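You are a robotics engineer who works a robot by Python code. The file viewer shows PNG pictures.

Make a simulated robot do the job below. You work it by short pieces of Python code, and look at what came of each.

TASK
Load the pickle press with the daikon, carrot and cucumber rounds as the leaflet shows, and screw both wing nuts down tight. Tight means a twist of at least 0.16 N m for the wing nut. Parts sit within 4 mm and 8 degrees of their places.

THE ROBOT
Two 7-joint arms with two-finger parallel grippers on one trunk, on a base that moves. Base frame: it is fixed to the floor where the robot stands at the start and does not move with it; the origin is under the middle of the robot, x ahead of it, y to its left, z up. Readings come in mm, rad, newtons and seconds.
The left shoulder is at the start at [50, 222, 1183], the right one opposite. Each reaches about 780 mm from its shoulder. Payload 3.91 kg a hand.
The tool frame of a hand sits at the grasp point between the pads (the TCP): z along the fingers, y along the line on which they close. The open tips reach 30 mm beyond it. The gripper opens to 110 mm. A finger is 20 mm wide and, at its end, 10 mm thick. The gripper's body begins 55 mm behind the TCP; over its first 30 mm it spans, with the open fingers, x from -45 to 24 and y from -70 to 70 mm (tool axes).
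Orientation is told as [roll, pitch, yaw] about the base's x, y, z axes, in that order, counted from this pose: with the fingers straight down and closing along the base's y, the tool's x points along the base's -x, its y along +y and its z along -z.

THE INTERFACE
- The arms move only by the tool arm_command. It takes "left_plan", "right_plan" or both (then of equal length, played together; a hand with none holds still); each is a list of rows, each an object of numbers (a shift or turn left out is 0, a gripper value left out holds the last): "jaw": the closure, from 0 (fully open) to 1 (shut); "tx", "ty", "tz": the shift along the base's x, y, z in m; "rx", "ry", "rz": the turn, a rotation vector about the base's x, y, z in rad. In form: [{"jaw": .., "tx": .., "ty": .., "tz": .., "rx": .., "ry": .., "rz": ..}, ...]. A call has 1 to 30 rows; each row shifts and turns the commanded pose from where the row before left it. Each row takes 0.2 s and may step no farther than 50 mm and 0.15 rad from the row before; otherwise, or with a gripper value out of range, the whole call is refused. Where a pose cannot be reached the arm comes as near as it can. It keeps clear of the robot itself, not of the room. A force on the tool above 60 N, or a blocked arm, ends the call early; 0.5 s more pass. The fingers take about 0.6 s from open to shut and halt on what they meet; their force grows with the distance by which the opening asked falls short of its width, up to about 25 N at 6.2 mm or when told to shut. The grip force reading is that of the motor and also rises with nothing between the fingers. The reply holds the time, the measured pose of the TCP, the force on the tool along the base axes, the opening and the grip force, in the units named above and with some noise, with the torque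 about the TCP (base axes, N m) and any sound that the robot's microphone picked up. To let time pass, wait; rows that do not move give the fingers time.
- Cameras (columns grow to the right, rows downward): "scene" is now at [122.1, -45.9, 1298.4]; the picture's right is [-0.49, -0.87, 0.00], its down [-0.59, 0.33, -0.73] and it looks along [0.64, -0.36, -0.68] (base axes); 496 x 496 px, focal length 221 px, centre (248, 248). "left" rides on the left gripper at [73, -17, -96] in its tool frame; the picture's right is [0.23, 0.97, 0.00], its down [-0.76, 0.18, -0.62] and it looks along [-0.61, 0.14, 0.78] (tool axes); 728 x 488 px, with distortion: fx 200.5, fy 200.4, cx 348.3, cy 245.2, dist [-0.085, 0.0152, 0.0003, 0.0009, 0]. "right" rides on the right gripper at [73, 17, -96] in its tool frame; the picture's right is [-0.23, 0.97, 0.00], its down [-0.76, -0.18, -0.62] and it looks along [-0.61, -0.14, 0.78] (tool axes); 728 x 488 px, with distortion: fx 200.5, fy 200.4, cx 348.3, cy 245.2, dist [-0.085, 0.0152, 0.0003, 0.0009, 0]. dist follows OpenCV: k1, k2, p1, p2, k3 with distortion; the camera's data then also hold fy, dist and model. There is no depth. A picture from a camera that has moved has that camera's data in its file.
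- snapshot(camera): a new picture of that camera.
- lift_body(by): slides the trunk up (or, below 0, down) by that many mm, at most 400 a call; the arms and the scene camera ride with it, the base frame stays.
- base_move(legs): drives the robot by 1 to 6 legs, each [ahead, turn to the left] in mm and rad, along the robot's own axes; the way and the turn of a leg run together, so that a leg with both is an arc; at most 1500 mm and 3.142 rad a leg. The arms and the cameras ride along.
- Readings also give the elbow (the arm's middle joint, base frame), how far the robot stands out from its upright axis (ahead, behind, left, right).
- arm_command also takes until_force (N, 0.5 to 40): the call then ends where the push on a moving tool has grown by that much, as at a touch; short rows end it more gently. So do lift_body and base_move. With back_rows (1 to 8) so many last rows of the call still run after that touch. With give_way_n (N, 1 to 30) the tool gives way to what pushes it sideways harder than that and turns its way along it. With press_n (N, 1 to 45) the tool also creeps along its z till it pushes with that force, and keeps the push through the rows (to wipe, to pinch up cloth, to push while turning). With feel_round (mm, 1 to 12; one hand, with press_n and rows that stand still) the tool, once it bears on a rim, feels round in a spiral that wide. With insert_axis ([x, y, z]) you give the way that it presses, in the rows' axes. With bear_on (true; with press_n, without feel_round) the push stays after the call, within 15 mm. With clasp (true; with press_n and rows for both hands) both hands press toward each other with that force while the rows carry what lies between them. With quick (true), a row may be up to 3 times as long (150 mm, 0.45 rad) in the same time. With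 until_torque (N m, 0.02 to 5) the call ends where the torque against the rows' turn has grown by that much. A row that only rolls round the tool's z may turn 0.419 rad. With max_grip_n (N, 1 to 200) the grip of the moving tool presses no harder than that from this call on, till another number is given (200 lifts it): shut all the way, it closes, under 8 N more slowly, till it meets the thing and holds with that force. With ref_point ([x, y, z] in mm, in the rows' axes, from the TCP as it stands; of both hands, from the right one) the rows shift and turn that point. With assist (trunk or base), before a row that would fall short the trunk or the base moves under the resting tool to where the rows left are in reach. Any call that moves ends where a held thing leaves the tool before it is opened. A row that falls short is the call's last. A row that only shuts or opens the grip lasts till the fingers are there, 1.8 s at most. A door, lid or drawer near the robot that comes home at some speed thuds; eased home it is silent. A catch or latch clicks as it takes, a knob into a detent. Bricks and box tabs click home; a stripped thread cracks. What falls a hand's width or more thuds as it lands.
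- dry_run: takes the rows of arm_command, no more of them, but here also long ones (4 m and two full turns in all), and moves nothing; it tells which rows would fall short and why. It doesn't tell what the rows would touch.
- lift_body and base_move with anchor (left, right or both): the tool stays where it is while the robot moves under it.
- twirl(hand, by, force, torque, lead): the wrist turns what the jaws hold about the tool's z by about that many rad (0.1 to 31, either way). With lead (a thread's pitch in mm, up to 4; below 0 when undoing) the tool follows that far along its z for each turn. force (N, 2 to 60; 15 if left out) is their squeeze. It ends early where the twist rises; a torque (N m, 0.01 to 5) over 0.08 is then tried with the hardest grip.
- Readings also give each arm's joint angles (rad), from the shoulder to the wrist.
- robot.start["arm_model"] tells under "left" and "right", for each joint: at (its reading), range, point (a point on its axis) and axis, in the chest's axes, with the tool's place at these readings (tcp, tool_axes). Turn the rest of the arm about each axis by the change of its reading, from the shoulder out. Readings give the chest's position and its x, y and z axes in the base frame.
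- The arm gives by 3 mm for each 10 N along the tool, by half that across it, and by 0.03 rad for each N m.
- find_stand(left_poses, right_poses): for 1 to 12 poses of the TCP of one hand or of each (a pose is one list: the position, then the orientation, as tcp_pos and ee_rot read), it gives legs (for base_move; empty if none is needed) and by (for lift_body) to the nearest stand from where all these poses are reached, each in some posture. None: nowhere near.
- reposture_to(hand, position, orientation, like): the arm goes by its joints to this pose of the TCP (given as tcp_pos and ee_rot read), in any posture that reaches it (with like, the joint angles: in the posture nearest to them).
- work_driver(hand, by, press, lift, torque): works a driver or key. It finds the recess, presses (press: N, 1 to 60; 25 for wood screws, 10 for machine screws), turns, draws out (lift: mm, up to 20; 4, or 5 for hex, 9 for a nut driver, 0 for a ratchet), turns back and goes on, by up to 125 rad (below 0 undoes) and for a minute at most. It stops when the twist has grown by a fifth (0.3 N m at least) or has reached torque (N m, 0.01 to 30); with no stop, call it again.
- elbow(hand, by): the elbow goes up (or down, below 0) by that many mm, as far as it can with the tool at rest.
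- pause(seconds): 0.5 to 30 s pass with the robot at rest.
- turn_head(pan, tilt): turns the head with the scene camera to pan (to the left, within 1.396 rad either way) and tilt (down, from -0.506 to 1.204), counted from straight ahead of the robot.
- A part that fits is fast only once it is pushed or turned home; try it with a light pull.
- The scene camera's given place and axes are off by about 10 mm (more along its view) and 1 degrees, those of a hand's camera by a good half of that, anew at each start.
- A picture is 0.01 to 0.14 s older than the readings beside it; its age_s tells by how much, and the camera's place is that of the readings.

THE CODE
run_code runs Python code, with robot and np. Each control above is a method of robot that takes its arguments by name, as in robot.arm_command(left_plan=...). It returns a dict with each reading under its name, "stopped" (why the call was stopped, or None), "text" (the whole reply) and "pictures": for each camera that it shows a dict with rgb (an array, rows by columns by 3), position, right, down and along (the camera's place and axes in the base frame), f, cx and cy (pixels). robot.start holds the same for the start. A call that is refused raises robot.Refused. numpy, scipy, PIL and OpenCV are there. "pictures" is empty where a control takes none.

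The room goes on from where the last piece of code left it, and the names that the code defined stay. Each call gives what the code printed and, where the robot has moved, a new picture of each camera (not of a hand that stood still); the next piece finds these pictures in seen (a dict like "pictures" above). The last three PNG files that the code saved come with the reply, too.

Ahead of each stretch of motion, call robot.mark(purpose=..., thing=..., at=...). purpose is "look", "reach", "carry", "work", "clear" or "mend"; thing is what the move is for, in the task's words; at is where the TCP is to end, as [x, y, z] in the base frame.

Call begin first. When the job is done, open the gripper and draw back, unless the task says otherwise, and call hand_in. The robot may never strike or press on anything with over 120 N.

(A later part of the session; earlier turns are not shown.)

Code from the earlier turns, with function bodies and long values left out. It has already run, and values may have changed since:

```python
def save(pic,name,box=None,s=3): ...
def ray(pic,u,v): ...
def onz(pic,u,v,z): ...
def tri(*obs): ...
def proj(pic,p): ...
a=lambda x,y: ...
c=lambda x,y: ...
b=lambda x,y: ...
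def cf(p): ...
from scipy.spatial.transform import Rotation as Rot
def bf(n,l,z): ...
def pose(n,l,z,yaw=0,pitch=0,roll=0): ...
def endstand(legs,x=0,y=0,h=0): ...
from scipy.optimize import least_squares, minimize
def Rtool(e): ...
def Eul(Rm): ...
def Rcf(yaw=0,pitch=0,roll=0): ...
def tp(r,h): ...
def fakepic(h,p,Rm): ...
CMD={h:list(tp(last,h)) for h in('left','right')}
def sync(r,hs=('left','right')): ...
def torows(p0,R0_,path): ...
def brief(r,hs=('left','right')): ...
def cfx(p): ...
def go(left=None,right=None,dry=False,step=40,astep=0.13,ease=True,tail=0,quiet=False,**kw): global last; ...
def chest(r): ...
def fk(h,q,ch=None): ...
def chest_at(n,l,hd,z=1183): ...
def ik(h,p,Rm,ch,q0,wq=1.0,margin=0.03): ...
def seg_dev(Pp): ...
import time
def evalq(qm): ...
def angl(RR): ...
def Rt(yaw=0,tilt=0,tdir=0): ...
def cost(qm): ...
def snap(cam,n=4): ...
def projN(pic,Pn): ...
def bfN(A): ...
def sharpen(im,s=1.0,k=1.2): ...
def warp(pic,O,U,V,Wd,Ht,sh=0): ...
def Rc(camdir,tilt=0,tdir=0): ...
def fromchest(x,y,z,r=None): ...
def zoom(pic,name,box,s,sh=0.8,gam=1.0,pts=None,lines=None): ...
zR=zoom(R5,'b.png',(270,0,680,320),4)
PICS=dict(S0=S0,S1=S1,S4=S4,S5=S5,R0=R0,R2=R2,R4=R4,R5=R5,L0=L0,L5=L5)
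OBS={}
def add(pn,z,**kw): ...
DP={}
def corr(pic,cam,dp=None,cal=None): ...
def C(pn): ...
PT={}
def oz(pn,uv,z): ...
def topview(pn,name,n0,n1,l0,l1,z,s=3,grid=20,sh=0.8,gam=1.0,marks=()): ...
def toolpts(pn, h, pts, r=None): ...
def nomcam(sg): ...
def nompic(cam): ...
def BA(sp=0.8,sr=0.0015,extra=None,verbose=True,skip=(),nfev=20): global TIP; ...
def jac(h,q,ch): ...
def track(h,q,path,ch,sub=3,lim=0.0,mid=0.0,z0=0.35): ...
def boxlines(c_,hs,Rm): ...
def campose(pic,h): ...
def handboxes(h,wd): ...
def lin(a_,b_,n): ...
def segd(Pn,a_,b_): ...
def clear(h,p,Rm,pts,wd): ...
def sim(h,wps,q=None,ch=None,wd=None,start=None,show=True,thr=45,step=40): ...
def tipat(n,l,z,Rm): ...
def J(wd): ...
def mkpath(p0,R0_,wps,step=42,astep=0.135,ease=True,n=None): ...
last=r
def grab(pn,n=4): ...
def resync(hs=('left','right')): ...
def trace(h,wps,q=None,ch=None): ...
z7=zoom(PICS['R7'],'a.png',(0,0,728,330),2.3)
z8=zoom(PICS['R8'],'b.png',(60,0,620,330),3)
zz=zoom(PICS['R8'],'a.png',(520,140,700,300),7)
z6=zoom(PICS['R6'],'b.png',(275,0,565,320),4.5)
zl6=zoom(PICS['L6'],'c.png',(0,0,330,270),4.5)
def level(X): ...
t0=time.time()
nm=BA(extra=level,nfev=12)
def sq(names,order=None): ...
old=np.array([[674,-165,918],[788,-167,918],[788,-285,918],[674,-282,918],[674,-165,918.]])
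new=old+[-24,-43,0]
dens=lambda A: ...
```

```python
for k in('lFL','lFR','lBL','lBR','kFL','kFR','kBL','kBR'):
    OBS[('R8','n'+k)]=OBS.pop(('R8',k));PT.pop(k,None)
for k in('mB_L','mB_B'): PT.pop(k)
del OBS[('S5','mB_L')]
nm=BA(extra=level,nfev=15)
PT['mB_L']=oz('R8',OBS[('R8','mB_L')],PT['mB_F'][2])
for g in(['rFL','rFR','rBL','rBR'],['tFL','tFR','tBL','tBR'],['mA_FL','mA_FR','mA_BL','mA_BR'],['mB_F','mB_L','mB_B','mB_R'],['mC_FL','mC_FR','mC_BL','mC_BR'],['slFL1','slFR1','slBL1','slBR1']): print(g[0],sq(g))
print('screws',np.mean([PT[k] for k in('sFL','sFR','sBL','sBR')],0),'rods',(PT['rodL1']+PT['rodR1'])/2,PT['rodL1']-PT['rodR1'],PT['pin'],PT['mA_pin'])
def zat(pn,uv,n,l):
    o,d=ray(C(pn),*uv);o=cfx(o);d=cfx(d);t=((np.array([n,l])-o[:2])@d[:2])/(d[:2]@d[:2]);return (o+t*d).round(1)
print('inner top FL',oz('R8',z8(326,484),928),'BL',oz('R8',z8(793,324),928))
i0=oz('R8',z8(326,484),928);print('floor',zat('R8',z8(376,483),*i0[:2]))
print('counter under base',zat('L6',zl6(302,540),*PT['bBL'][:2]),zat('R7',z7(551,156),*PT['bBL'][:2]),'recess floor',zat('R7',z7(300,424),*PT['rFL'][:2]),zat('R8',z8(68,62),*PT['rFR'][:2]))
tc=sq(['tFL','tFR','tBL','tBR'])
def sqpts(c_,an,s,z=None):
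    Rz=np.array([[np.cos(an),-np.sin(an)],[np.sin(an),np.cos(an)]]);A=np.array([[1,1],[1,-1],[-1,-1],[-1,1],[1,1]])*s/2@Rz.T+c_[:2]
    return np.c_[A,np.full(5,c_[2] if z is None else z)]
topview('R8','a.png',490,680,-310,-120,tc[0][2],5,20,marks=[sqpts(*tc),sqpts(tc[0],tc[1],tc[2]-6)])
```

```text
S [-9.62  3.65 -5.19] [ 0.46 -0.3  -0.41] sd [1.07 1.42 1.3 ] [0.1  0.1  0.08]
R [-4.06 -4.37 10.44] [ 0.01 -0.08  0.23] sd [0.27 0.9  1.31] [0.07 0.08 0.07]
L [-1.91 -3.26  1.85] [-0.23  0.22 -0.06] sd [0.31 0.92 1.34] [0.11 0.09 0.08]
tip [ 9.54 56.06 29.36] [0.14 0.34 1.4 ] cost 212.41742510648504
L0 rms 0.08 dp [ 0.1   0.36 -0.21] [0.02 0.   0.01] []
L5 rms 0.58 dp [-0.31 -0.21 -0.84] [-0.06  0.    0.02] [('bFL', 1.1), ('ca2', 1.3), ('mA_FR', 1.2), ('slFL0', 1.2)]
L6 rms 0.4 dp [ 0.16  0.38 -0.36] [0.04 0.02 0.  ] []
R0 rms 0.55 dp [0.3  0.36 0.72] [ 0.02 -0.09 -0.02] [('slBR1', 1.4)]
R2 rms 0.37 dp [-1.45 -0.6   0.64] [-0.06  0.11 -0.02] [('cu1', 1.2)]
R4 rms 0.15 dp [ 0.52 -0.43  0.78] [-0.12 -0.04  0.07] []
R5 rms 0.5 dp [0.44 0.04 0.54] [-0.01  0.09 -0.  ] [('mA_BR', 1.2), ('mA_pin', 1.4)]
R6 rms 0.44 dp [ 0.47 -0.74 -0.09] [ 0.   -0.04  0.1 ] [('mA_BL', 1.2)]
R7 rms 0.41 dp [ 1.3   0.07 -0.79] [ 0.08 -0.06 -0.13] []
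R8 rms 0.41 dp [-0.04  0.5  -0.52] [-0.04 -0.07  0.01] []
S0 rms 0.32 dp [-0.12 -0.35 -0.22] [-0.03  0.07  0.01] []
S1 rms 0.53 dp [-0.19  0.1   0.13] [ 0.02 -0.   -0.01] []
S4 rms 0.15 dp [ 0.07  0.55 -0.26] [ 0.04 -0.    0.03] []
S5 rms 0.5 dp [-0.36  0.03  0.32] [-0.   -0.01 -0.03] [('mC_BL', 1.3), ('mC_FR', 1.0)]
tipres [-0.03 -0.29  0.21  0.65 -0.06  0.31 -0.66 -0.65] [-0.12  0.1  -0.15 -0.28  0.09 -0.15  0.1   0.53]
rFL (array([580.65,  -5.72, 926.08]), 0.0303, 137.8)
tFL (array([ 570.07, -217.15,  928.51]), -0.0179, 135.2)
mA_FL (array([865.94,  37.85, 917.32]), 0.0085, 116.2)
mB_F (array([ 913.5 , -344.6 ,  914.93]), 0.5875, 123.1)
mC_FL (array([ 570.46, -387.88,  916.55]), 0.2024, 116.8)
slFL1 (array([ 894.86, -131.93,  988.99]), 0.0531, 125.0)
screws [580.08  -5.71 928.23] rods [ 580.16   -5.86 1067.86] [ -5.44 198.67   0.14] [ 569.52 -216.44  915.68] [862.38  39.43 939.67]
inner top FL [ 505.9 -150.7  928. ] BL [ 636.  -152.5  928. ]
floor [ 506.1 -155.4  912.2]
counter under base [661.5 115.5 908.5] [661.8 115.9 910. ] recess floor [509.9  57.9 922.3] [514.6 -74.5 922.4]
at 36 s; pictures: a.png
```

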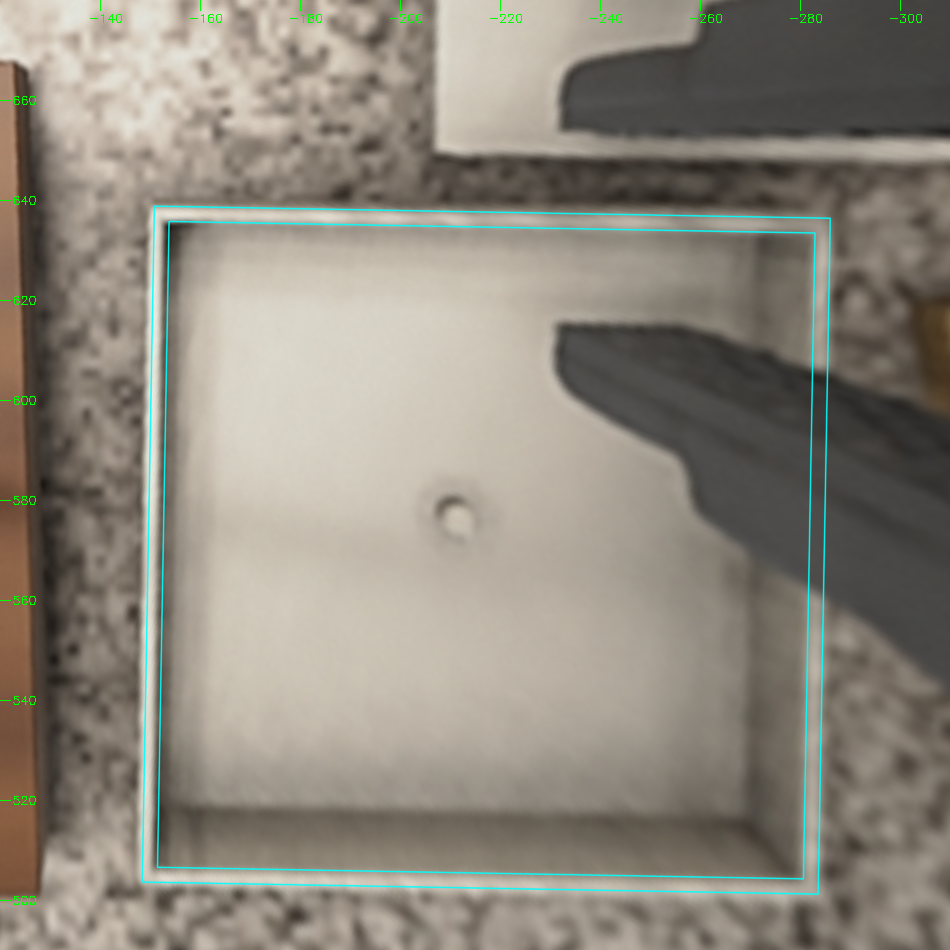

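```python
def rot2(an,v): return np.array([np.cos(an)*v[0]-np.sin(an)*v[1],np.sin(an)*v[0]+np.cos(an)*v[1]])
def trim(h,g=0.5):
    pic=robot.snapshot(camera=h)['pictures'][h];p1,R1=campose(pic,h);p2,R2_=tp(last,h)
    d=(p1+p2)/2-CMD[h][0];dr=Rot.from_matrix(Rot.from_matrix([R1,R2_]).mean().as_matrix()@CMD[h][1].T).as_rotvec()
    CMD[h]=[CMD[h][0]+g*d,Rot.from_rotvec(g*dr).as_matrix()@CMD[h][1]];print('trim',h,cfx(d).round(1),np.degrees(cfx(dr)).round(2))
def jaw(h,wd,rows=1,**kw):
    global last
    last=robot.arm_command(**{h+'_plan':[{'jaw':J(wd)}]+[{'tx':0.0}]*(rows-1)},**kw);brief(last,[h]);return last
CMD['right'][0]=bf(639.0,-218.8,999.3)
PC=np.array([580.3,-5.75]);PY=0.029
GT=(66.1,26)
g=tc[0][:2]+rot2(tc[1],GT);Rtr=Rc(np.pi/2+tc[1]);print(g)
robot.mark(purpose="reach",thing="tray",at=tipat(*g,916,Rtr).tolist())
go(right=[(tipat(*g,940,Rtr),Rtr,J(18),25),(tipat(*g,916,Rtr),Rtr,J(18),12)])
jaw('right',0)
grab('R9')
robot.mark(purpose="carry",thing="tray",at=tipat(*(PC+rot2(PY,GT)),928.5,Rtr).tolist())
go(right=[(tipat(*g,962,Rtr),Rtr,1.0,16)],tail=2)
grab('R10');grab('S10')
z9=zoom(PICS['R9'],'a.png',(0,0,620,330),2.6);z10=zoom(PICS['R10'],'b.png',(0,0,620,330),2.6)
```

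```text
[ 636.62 -192.34]
right cf [ 636.4 -192.2  947.9] rpy [0.0, -0.003, -1.59] F [-0.4, -0.1, -0.3] T [0.0, -0.02, -0.04] w 18.4 gf 0.1 q [1.97, 1.874, -2.03, 2.018, -1.71, 1.557, -0.834] elb [ 406. -363. 1145.]
t 38.4 chestz 1181.5 stopped None ["right joints allow a turn about the tool's z of: [3.84, -2.094]", 'stops so far: 1']
right cf [ 636.3 -192.1  948. ] rpy [0.0, -0.003, -1.59] F [0.9, 0.1, -0.2] T [0.0, 0.03, 0.04] w 2.2 gf 25.4 q [1.97, 1.874, -2.03, 2.018, -1.71, 1.557, -0.834] elb [ 406. -363. 1145.]
t 39.0 chestz 1181.5 stopped None ["right joints allow a turn about the tool's z of: [3.84, -2.094]", 'stops so far: 1']
right cf [ 634.4 -191.7  993.3] rpy [0.001, -0.003, -1.59] F [-0.1, -0.3, -1.1] T [-0.01, -0.07, -0.02] w 2.2 gf 25.3 q [1.99, 1.873, -1.887, 2.037, -1.644, 1.703, -0.827] elb [ 405. -369. 1150.]
t 40.3 chestz 1181.5 stopped None ["right joints allow a turn about the tool's z of: [3.84, -2.094]", 'stops so far: 1']
at 40 s; pictures: scene, right, a.png, b.png
```

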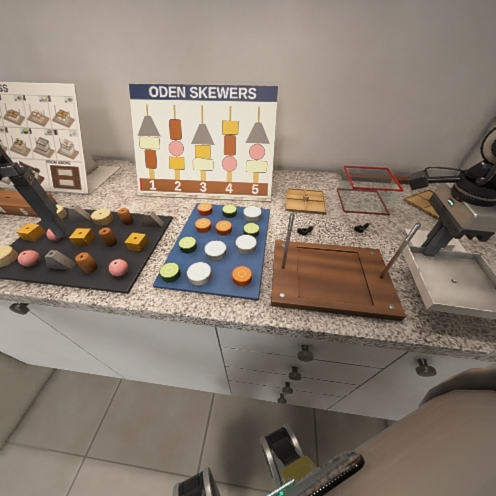

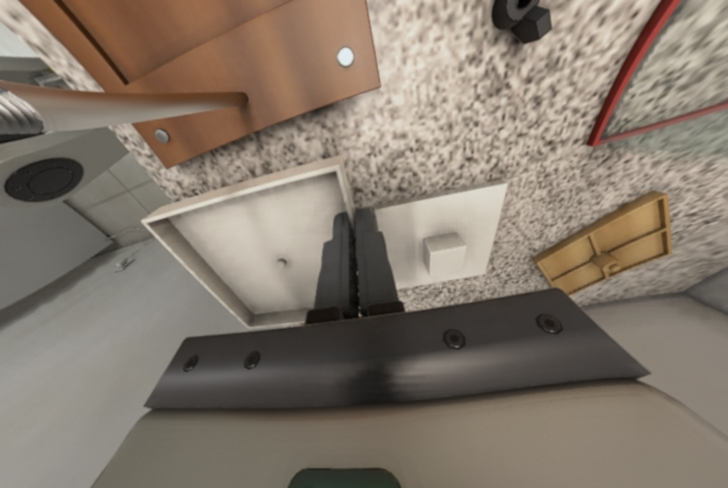

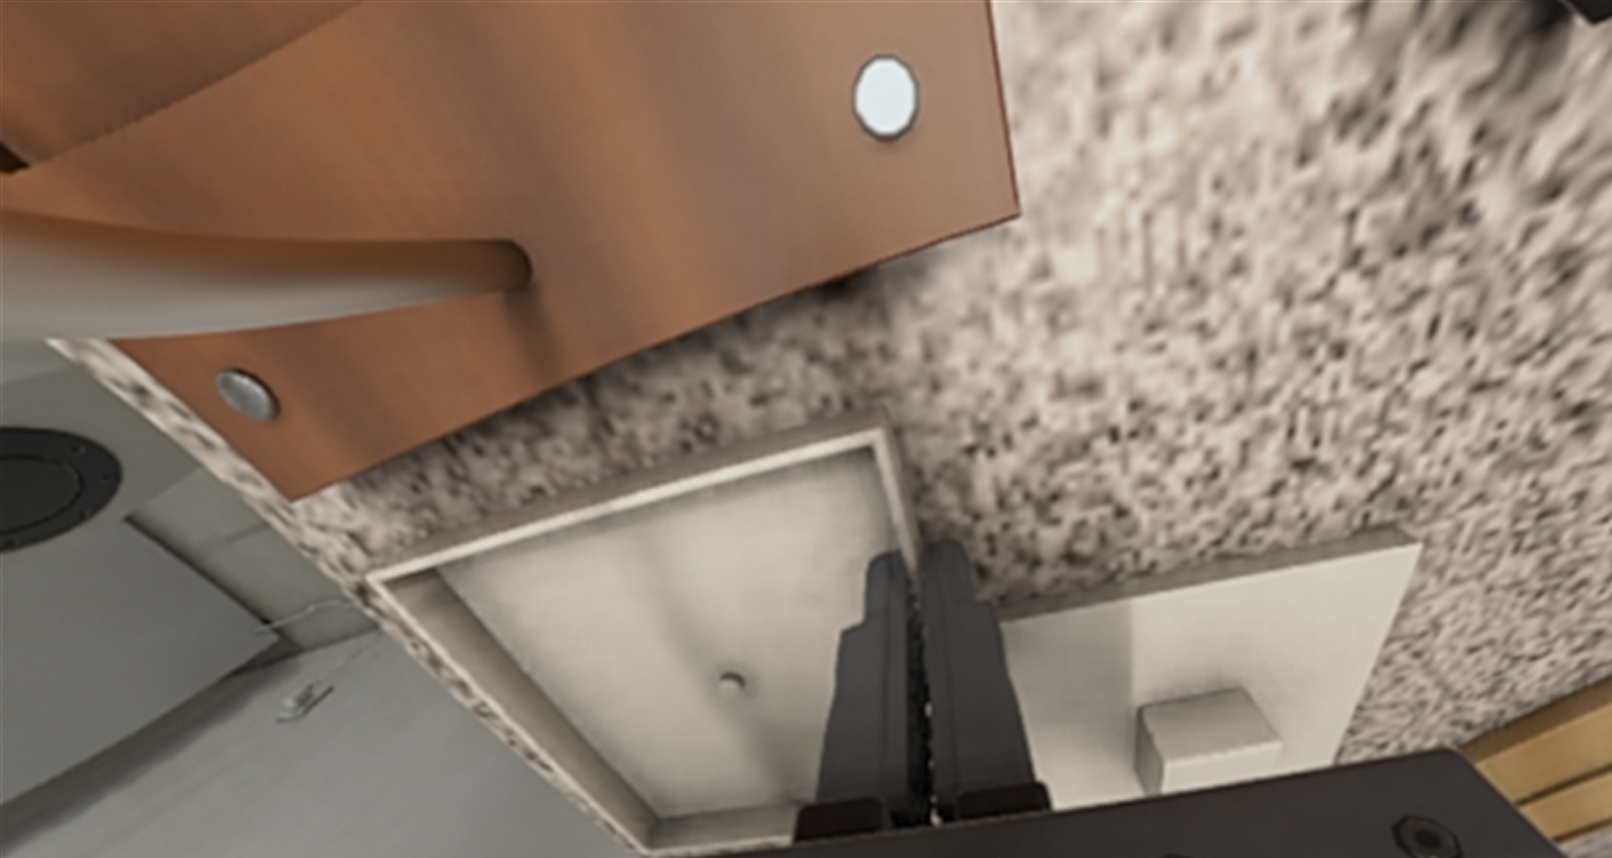

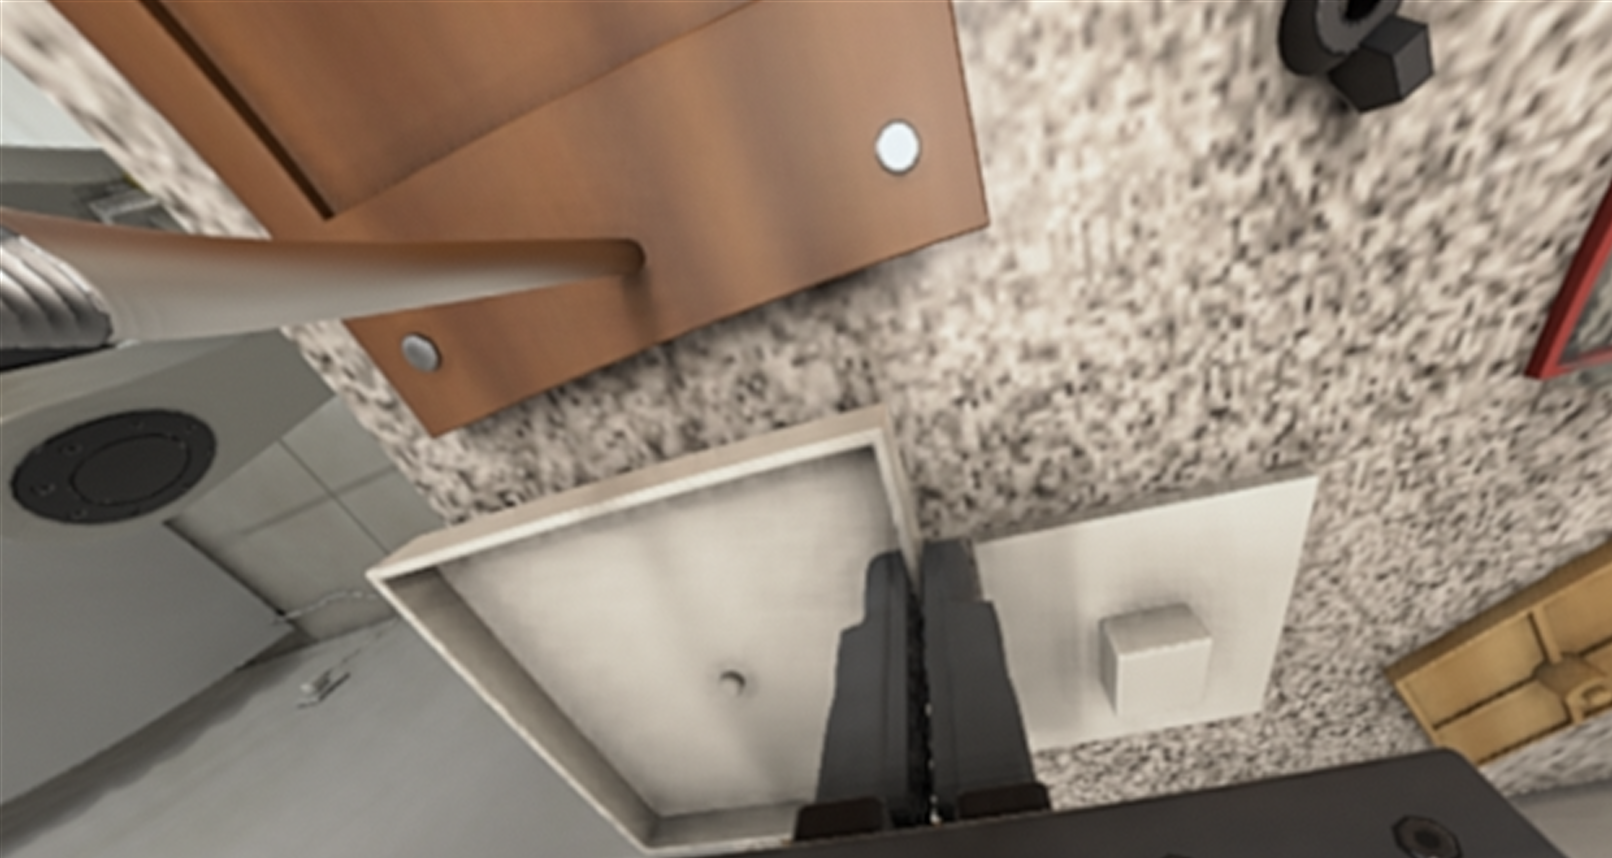

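```python
gp=PC+rot2(PY,GT);Rp=Rc(np.pi/2+PY);print(gp)
wc=[(tipat(690,-192,985,Rtr),Rtr,1.0,32),(tipat(745,-150,992,Rtr),Rtr,1.0,32),(tipat(745,-30,992,Rp),Rp,1.0,32),(tipat(705,gp[1],980,Rp),Rp,1.0,32),(tipat(*gp,945,Rp),Rp,1.0,28)]
q=sim('right',wc,thr=60)
# clearance of the tray itself from the rods
best=1e9
for p,Rm,_ in mkpath(*CMD['right'],[w[:3]+(5,) for w in wc]):
    c_=cfx(p)[:2]-rot2(0,GT)
    for rod in([577.6,93.5],[583,-105.2]): best=min(best,np.linalg.norm(np.maximum(abs(np.array(rod)-c_)-67.6,0))-4)
print('tray-rod',best)
d=go(right=wc,dry=True)
if best>12 and 'short' not in d['text']:
    go(right=wc);trim('right',0);grab('R11');grab('S11')
    z11=zoom(PICS['R11'],'a.png',(0,0,560,330),3)
    zs11=zoom(PICS['S11'],'b.png',(260,200,430,330),8)
```

```text
[645.62  22.16]
right 14 rows; q [ 1.71  1.2  -1.79  1.98 -1.56  1.47 -0.27] elb [ 558. -251. 1195.] maxerr 0.0 {'rodL': (46, 'body', 12), 'rodR': (59, 'fore', 13), 'lidblock': (39, 'tip', 2), 'wallR': (50, 'elbow', 0)}
tray-rod 10.801859223894107
14 rows: every row is in reach
at 40 s; pictures: scene
```

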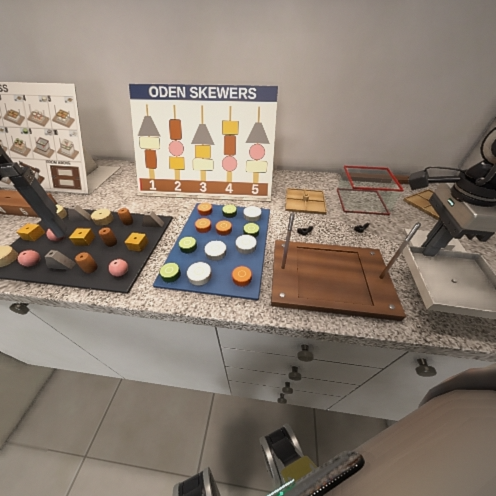

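```python
wc=[(tipat(700,-194,985,Rtr),Rtr,1.0,32),(tipat(748,-160,992,Rtr),Rtr,1.0,32),(tipat(748,-20,992,Rp),Rp,1.0,32),(tipat(705,gp[1],980,Rp),Rp,1.0,32),(tipat(*gp,945,Rp),Rp,1.0,28)]
best=1e9
for p,Rm,_ in mkpath(*CMD['right'],[w[:3]+(5,) for w in wc]):
    c_=cfx(p)[:2]-rot2(0,GT)
    for rod in([577.6,93.5],[583,-105.2]): best=min(best,np.linalg.norm(np.maximum(abs(np.array(rod)-c_)-67.6,0))-4)
print('tray-rod',best)
d=go(right=wc,dry=True)
if best>15 and 'short' not in d['text']:
    go(right=wc);trim('right',0);grab('R11');grab('S11')
    z11=zoom(PICS['R11'],'a.png',(0,0,560,330),3)
    zs11=zoom(PICS['S11'],'b.png',(260,200,430,330),8)
```

```text
tray-rod 16.542944684804908
15 rows: every row is in reach
right cf [642.6  24.  975.7] rpy [-0.002, 0.004, -1.54] F [0.1, -1.4, -1.0] T [-0.01, -0.07, 0.01] w 2.2 gf 24.9 q [1.887, 1.178, -1.997, 1.995, -1.513, 1.398, -0.269] elb [ 558. -252. 1215.]
t 43.7 chestz 1181.8 stopped None ["right joints allow a turn about the tool's z of: [3.142, -2.618]", 'stops so far: 1']
trim right [-3.5  0.6  1.6] [0.2  0.11 0.1 ]
at 44 s; pictures: scene, right, a.png, b.png
```

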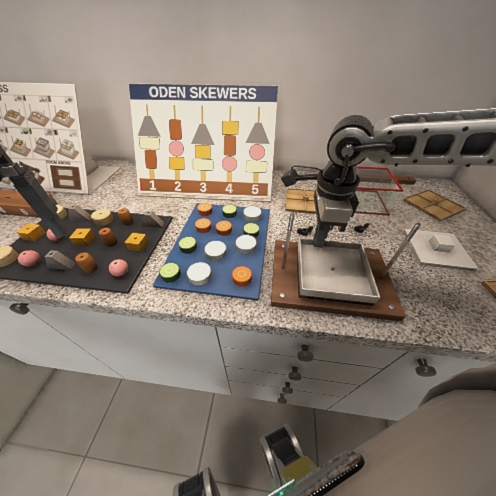

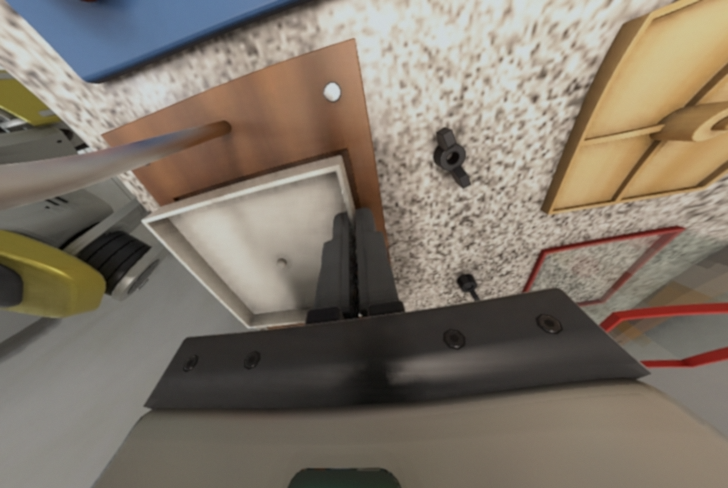

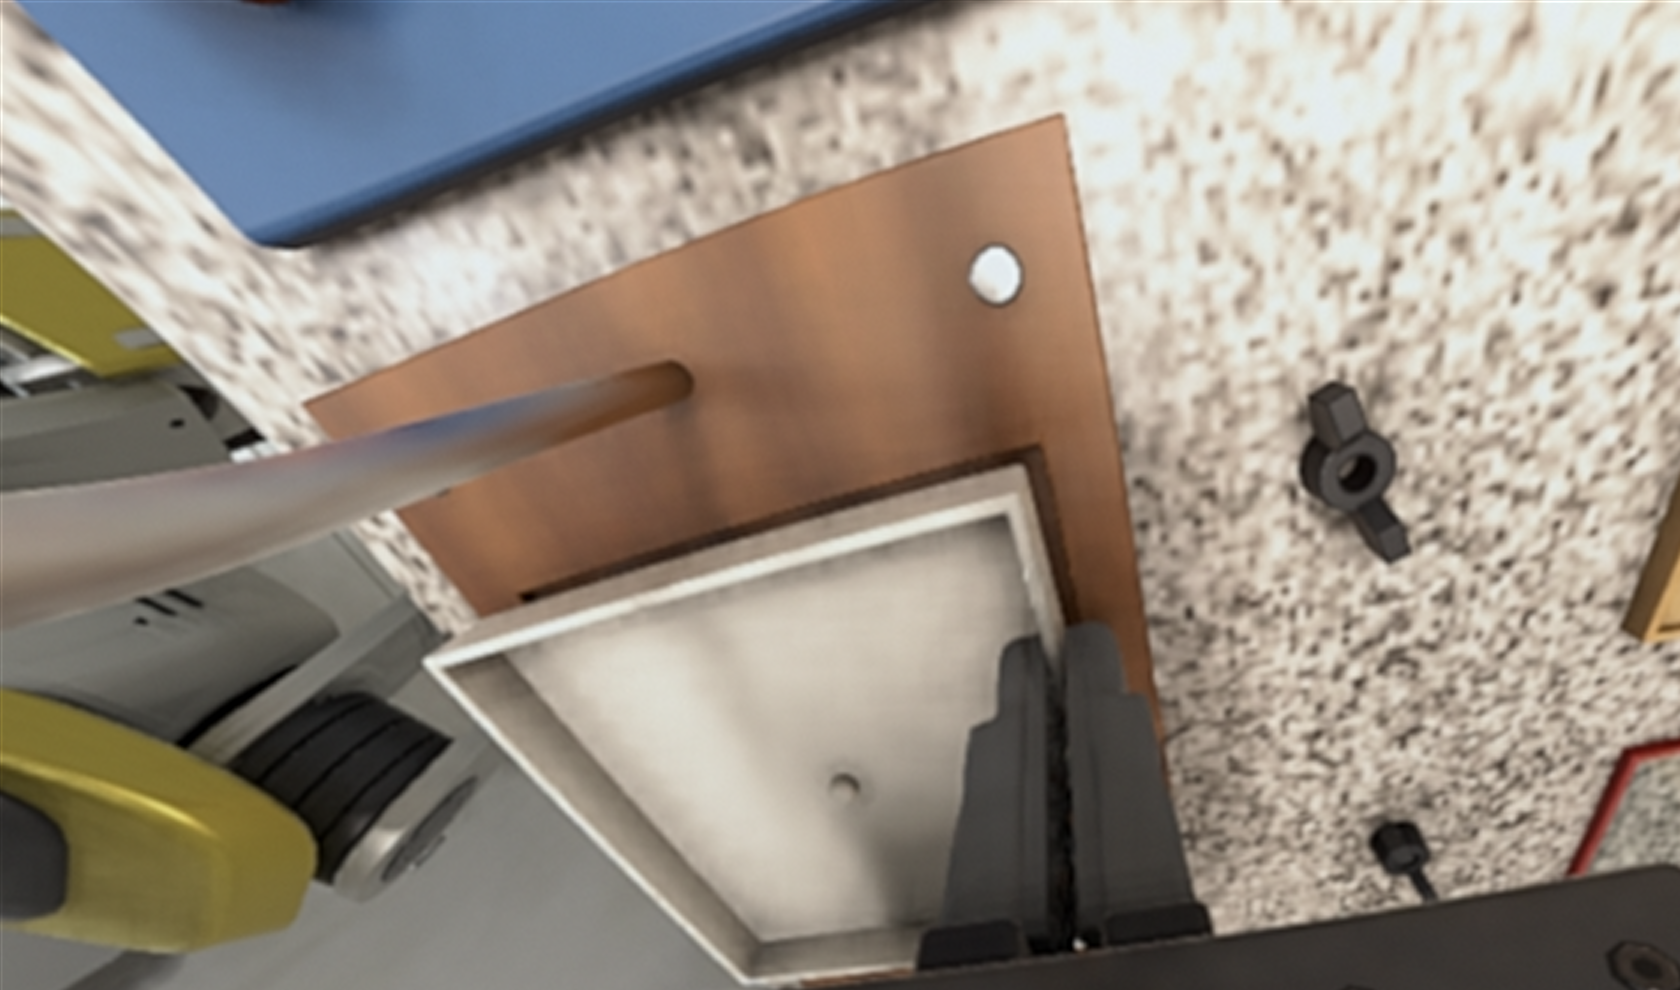

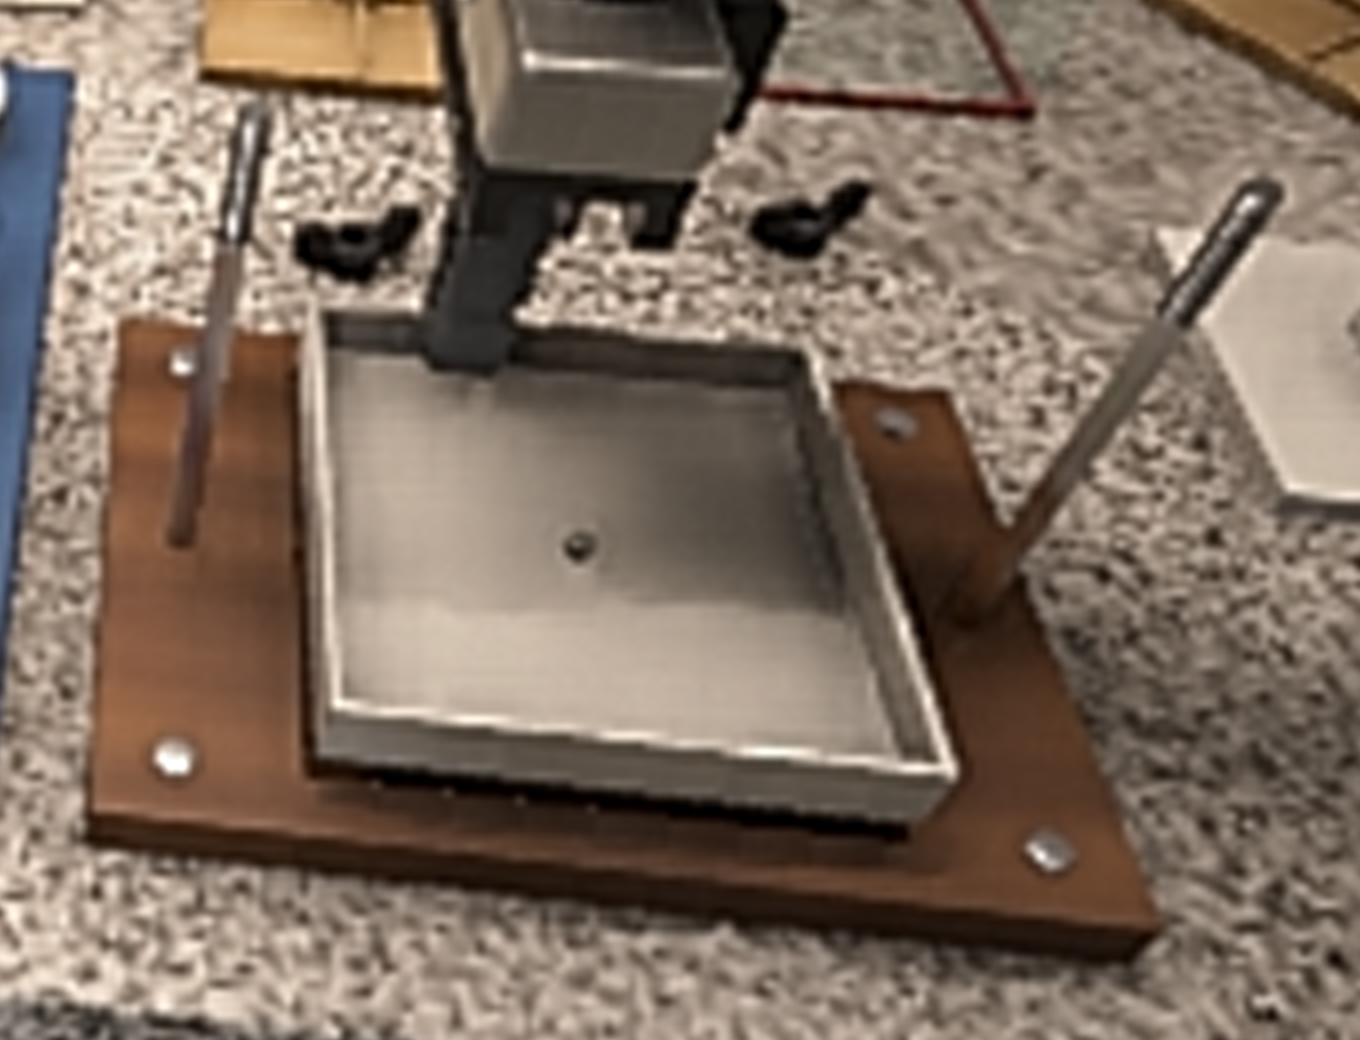

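```python
def pnp(pn,obs,sp=3,sr=0.003,store=True):
    ks=list(obs);X=bfN(np.array([PT[k] for k in ks]));U=np.array([obs[k] for k in ks])
    f=lambda d:np.r_[(projN(corr(PICS[pn],pn[0],d*[1,1,1,.001,.001,.001]),X)-U).ravel()/0.4,d[:3]/sp,d[3:]*.001/sr]
    s=least_squares(f,np.zeros(6),loss='soft_l1',f_scale=2);DP[pn]=s.x*[1,1,1,.001,.001,.001]
    print(pn,'dp',cfx(s.x[:3]).round(2),np.degrees(cfx(s.x[3:])*.001).round(2),'res',dict(zip(ks,(np.linalg.norm(s.fun[:-6].reshape(-1,2),axis=1)*.4).round(1).tolist())))
    if store:
        for k in ks: OBS[(pn,k)]=np.array(obs[k])
def Z(z,**kw): return {k:z(*v) for k,v in kw.items()}
def truepose(pn):
    h={'R':'right','L':'left'}[pn[0]];p,Rm=campose(PICS[pn],h);d=DP.get(pn,np.zeros(6));c_=np.array(PICS[pn]['position']);Q=Rot.from_rotvec(d[3:]).as_matrix()
    return c_+d[:3]+Q@(p-c_),Q@Rm
pnp('R9',Z(z9,sBR=(885,96),sFR=(247,393),bFR=(292,501),bBR=(1020,213),rFR=(24,170)))
pnp('R10',Z(z10,sBR=(897,146),sFR=(421,352),bFR=(432,436),bBR=(989,225),rFR=(328,219)))
pnp('R11',Z(z11,sBL=(996,274),bBL=(1062,113),bFL=(303,405),rBL=(1041,445),rFL=(519,596),nutL=(1356,466)))
for pn in('R9','R10','R11'): print(pn,cfx(campose(PICS[pn],'right')[0]),cfx(truepose(pn)[0]))
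# held tray: fit pose in R11 with the known size
def fitsq(pn,obs,size,x0,tilt=0.01,zs=3):
    loc={'FL':(-1,1),'FR':(-1,-1),'BL':(1,1),'BR':(1,-1)}
    def pts(x): return np.array([x[:3]+Rot.from_euler('xyz',[x[4],x[5],x[3]]).apply([loc[k][0]*size/2,loc[k][1]*size/2,0] if k in loc else k) for k in obs])
    f=lambda x:np.r_[(projN(C(pn),bfN(pts(x)))-np.array(list(obs.values()))).ravel()/0.4,x[4:]/tilt,(x[2]-x0[2])/zs]
    s=least_squares(f,np.r_[x0,0,0],x_scale=[1,1,1,.01,.01,.01]);print('fit',s.x[:3].round(2),np.degrees(s.x[3:]).round(2),'res',(s.fun*.4).round(1));return s.x
x9=fitsq('R9',{'FL':z9(365,579),'BL':z9(882,427),'FR':z9(645,855),(0,0,-12.5):z9(730,684)},135.2,[570,-217,928.3,-0.018])
x11=fitsq('R11',{'FL':z11(423,661),'BL':z11(1017,493),'FR':z11(745,985),(0,0,-12.5):z11(843,786)},135.2,[578,-5,957,0.03])
print(PC,np.degrees(PY))
```

```text
R9 dp [ 0.24 -2.02 -0.22] [1.11 0.5  0.08] res {'sBR': 1.1, 'sFR': 0.3, 'bFR': 1.8, 'bBR': 1.0, 'rFR': 1.7}
R10 dp [ 0.02  0.74 -0.31] [ 0.08  0.06 -0.03] res {'sBR': 1.4, 'sFR': 0.6, 'bFR': 1.0, 'bBR': 1.1, 'rFR': 0.2}
R11 dp [ 2.06  0.05 -1.2 ] [ 0.01 -0.07 -0.28] res {'sBL': 0.5, 'bBL': 0.5, 'bFL': 0.3, 'rBL': 0.9, 'rFL': 0.5, 'nutL': 0.6}
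R9 [ 635.85 -192.75  946.59] [ 635.36 -192.93  945.14]
R10 [ 634.3 -192.9  993.7] [ 634.18 -192.02  993.31]
R11 [641.68  21.63 977.5 ] [643.51  21.78 976.27]
fit [ 568.22 -217.33  925.82] [-0.78  1.    1.5 ] res [-0.1 -0.7 -0.3  0.1  0.4  0.   0.3  0.7  0.7  1.  -0.3]
fit [577.36  -5.49 955.68] [1.56 0.19 0.73] res [ 0.2  0.1  0.  -0.3 -0.2 -0.5 -0.   0.9  0.1  0.5 -0.2]
[580.3   -5.75] 1.6615776058793874
at 44 s; pictures: none, as the robot has not moved
```

```python
def rel(h,dn=0,dl=0,dz=0,dyaw=0,j=None,st_=None):
    p=CMD[h][0]+bf(dn,dl,dz);Rm=Rot.from_euler('z',dyaw).as_matrix()@CMD[h][1]
    return (p,Rm,j) if st_ is None else (p,Rm,j,st_)
CMD['right'][0]=bf(643.0,22.3,976.2)
r=go(right=[rel('right',2.3,-0.2,-6,0,None,6),rel('right',2.3,-0.2,-17.5,0,None,3)],until_force=3,ease=False)
grab('R12');grab('S12')
z12=zoom(PICS['R12'],'a.png',(0,0,560,330),3);zs12=zoom(PICS['S12'],'b.png',(260,200,430,330),8)
```

```text
right cf [646.2  23.5 964.8] rpy [-0.004, 0.006, -1.54] F [-1.0, -0.8, -0.3] T [0.04, -0.09, 0.01] w 2.2 gf 25.0 q [1.855, 1.168, -2.002, 1.976, -1.529, 1.368, -0.274] elb [ 558. -245. 1212.]
t 45.2 chestz 1181.8 stopped stopped in row 5 (right hand): the force on the tool changed by as much as was asked; the commanded pose now lies on the row's line, as far along as the tool got ["right joints allow a turn about the tool's z of: [3.142, -2.618]", 'stops so far: 1', "stopped in row 5 (right hand): the force on the tool changed by as much as was asked; the commanded pose now lies on the row's line, as far along as the tool got"]
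at 45 s; pictures: scene, right, a.png, b.png
```

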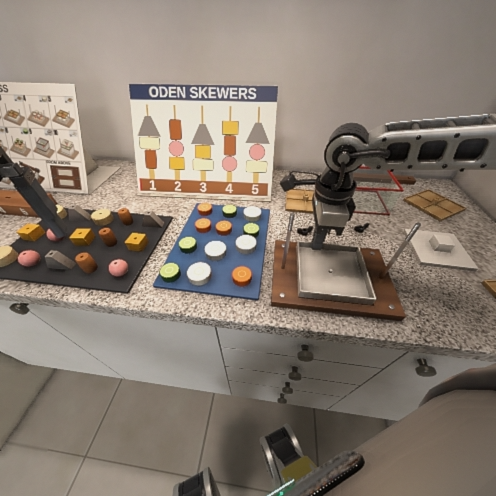

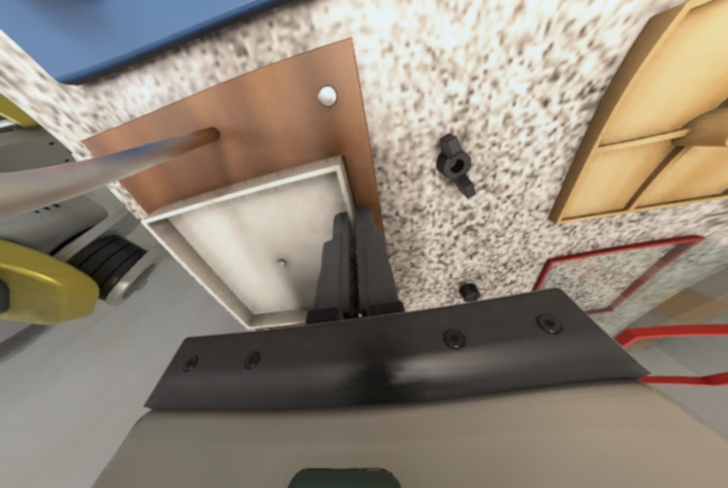

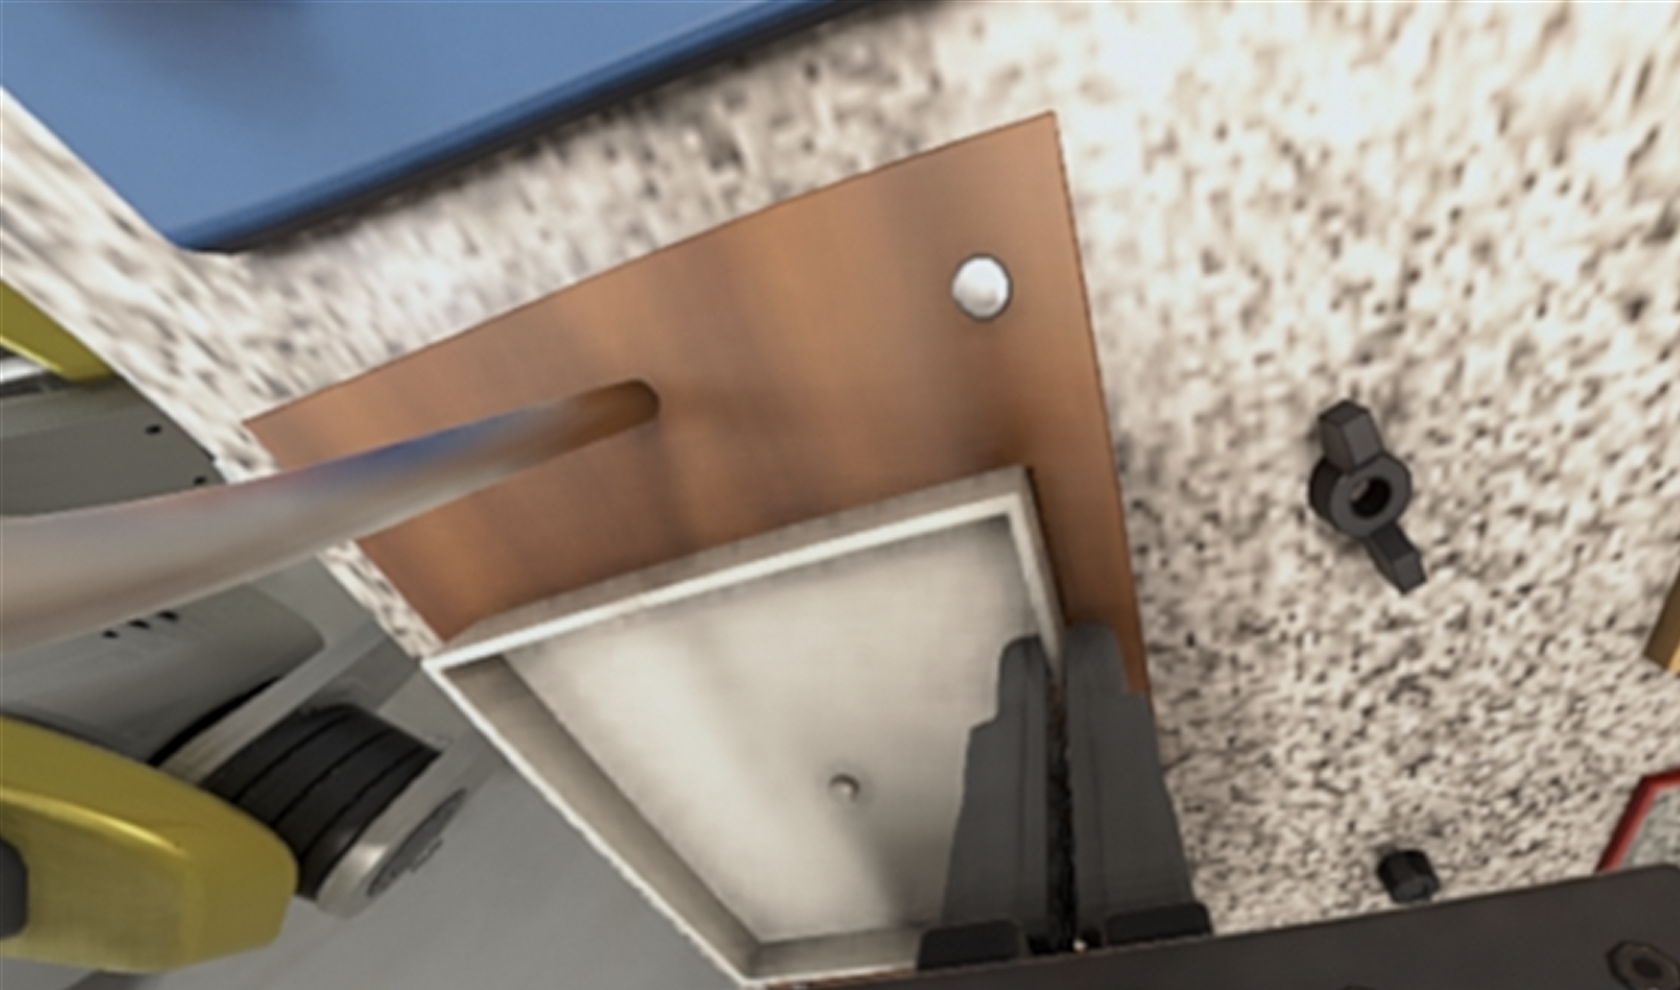

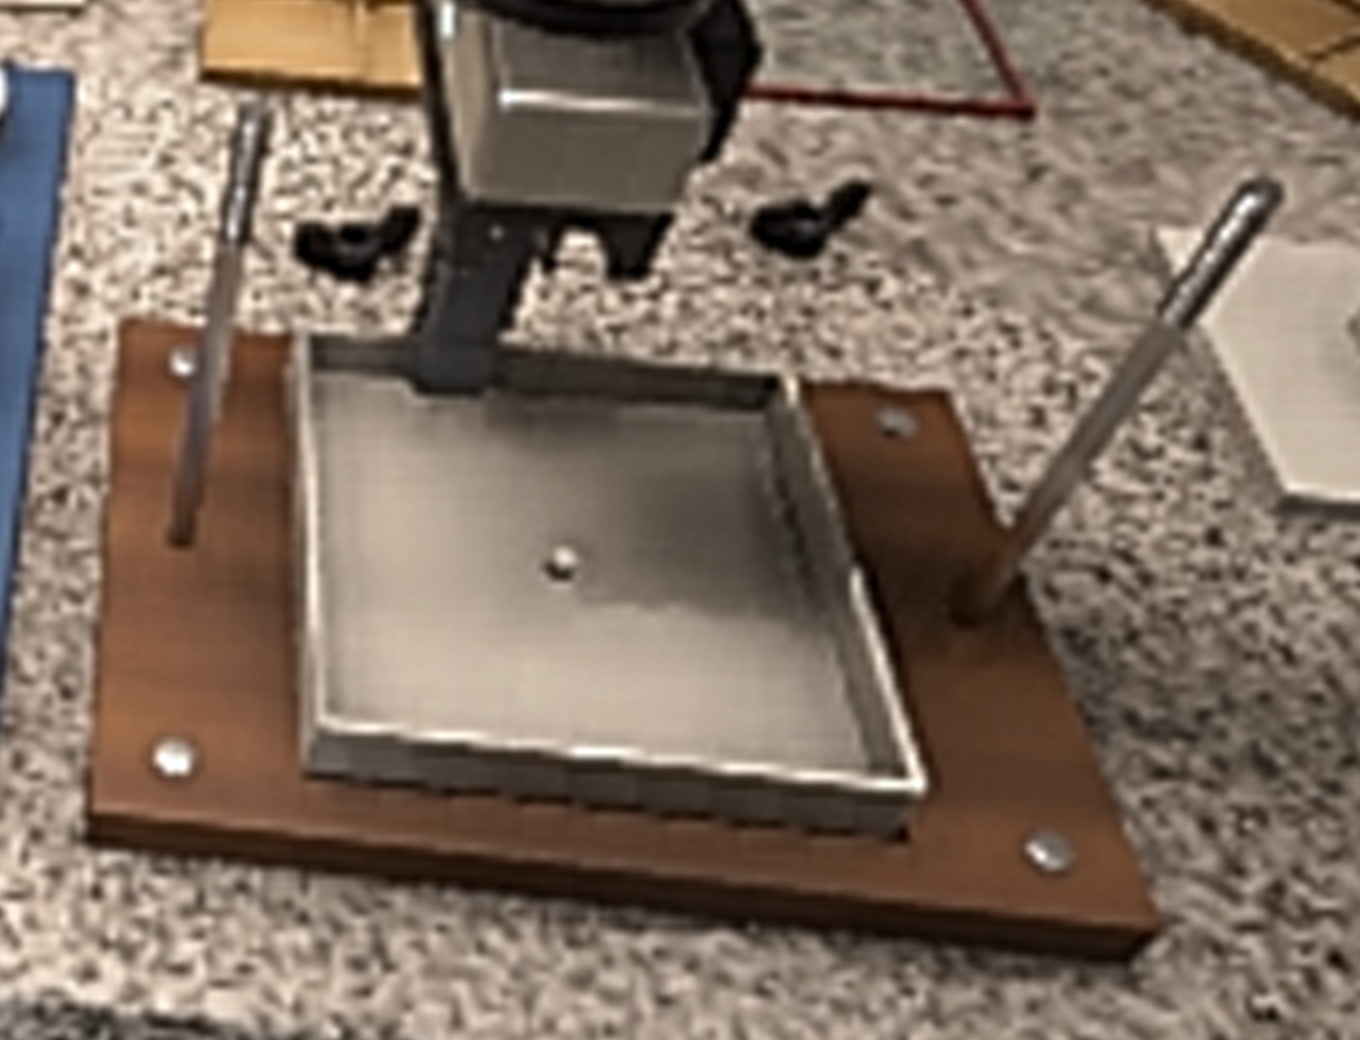

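```python
pnp('R12',Z(z12,sBL=(981,287),bBL=(1054,111),bFL=(243,423),nutL=(1372,492)))
print(cfx(campose(PICS['R12'],'right')[0]),cfx(truepose('R12')[0]))
x12=fitsq('R12',{'FL':z12(421,662),'BL':z12(1017,493),'FR':z12(745,985),(0,0,-12.5):z12(843,786),(67.6,67.6,-18.5):z12(1023,462),(-67.6,67.6,-18.5):z12(483,619)},135.2,[580,-5,944.5,0.03])
rec=sqpts(np.r_[PC,926.1],PY,137.9)
zoom(PICS['R12'],'a.png',(130,140,380,240),7,lines=[projN(C('R12'),bfN(dens(rec)))])
zoom(PICS['R11'],'b.png',(130,140,380,240),7,lines=[projN(C('R11'),bfN(dens(rec)))])
zoom(PICS['R12'],'c.png',(130,140,380,240),7,gam=0.7)
```

```text
R12 dp [ 1.13 -0.33 -1.58] [-0.02  0.05 -0.16] res {'sBL': 0.4, 'bBL': 0.3, 'bFL': 0.1, 'nutL': 0.1}
[644.8   23.44 965.46] [645.63  23.13 963.92]
fit [579.96  -3.66 944.56] [1.73 0.48 0.39] res [ 0.4 -0.5  0.4 -0.6  0.1 -0.6  0.1  1.2 -0.6  0.4 -0.4  0.3  0.3  0.3  0. ]
at 45 s; pictures: a.png, b.png, c.png
```

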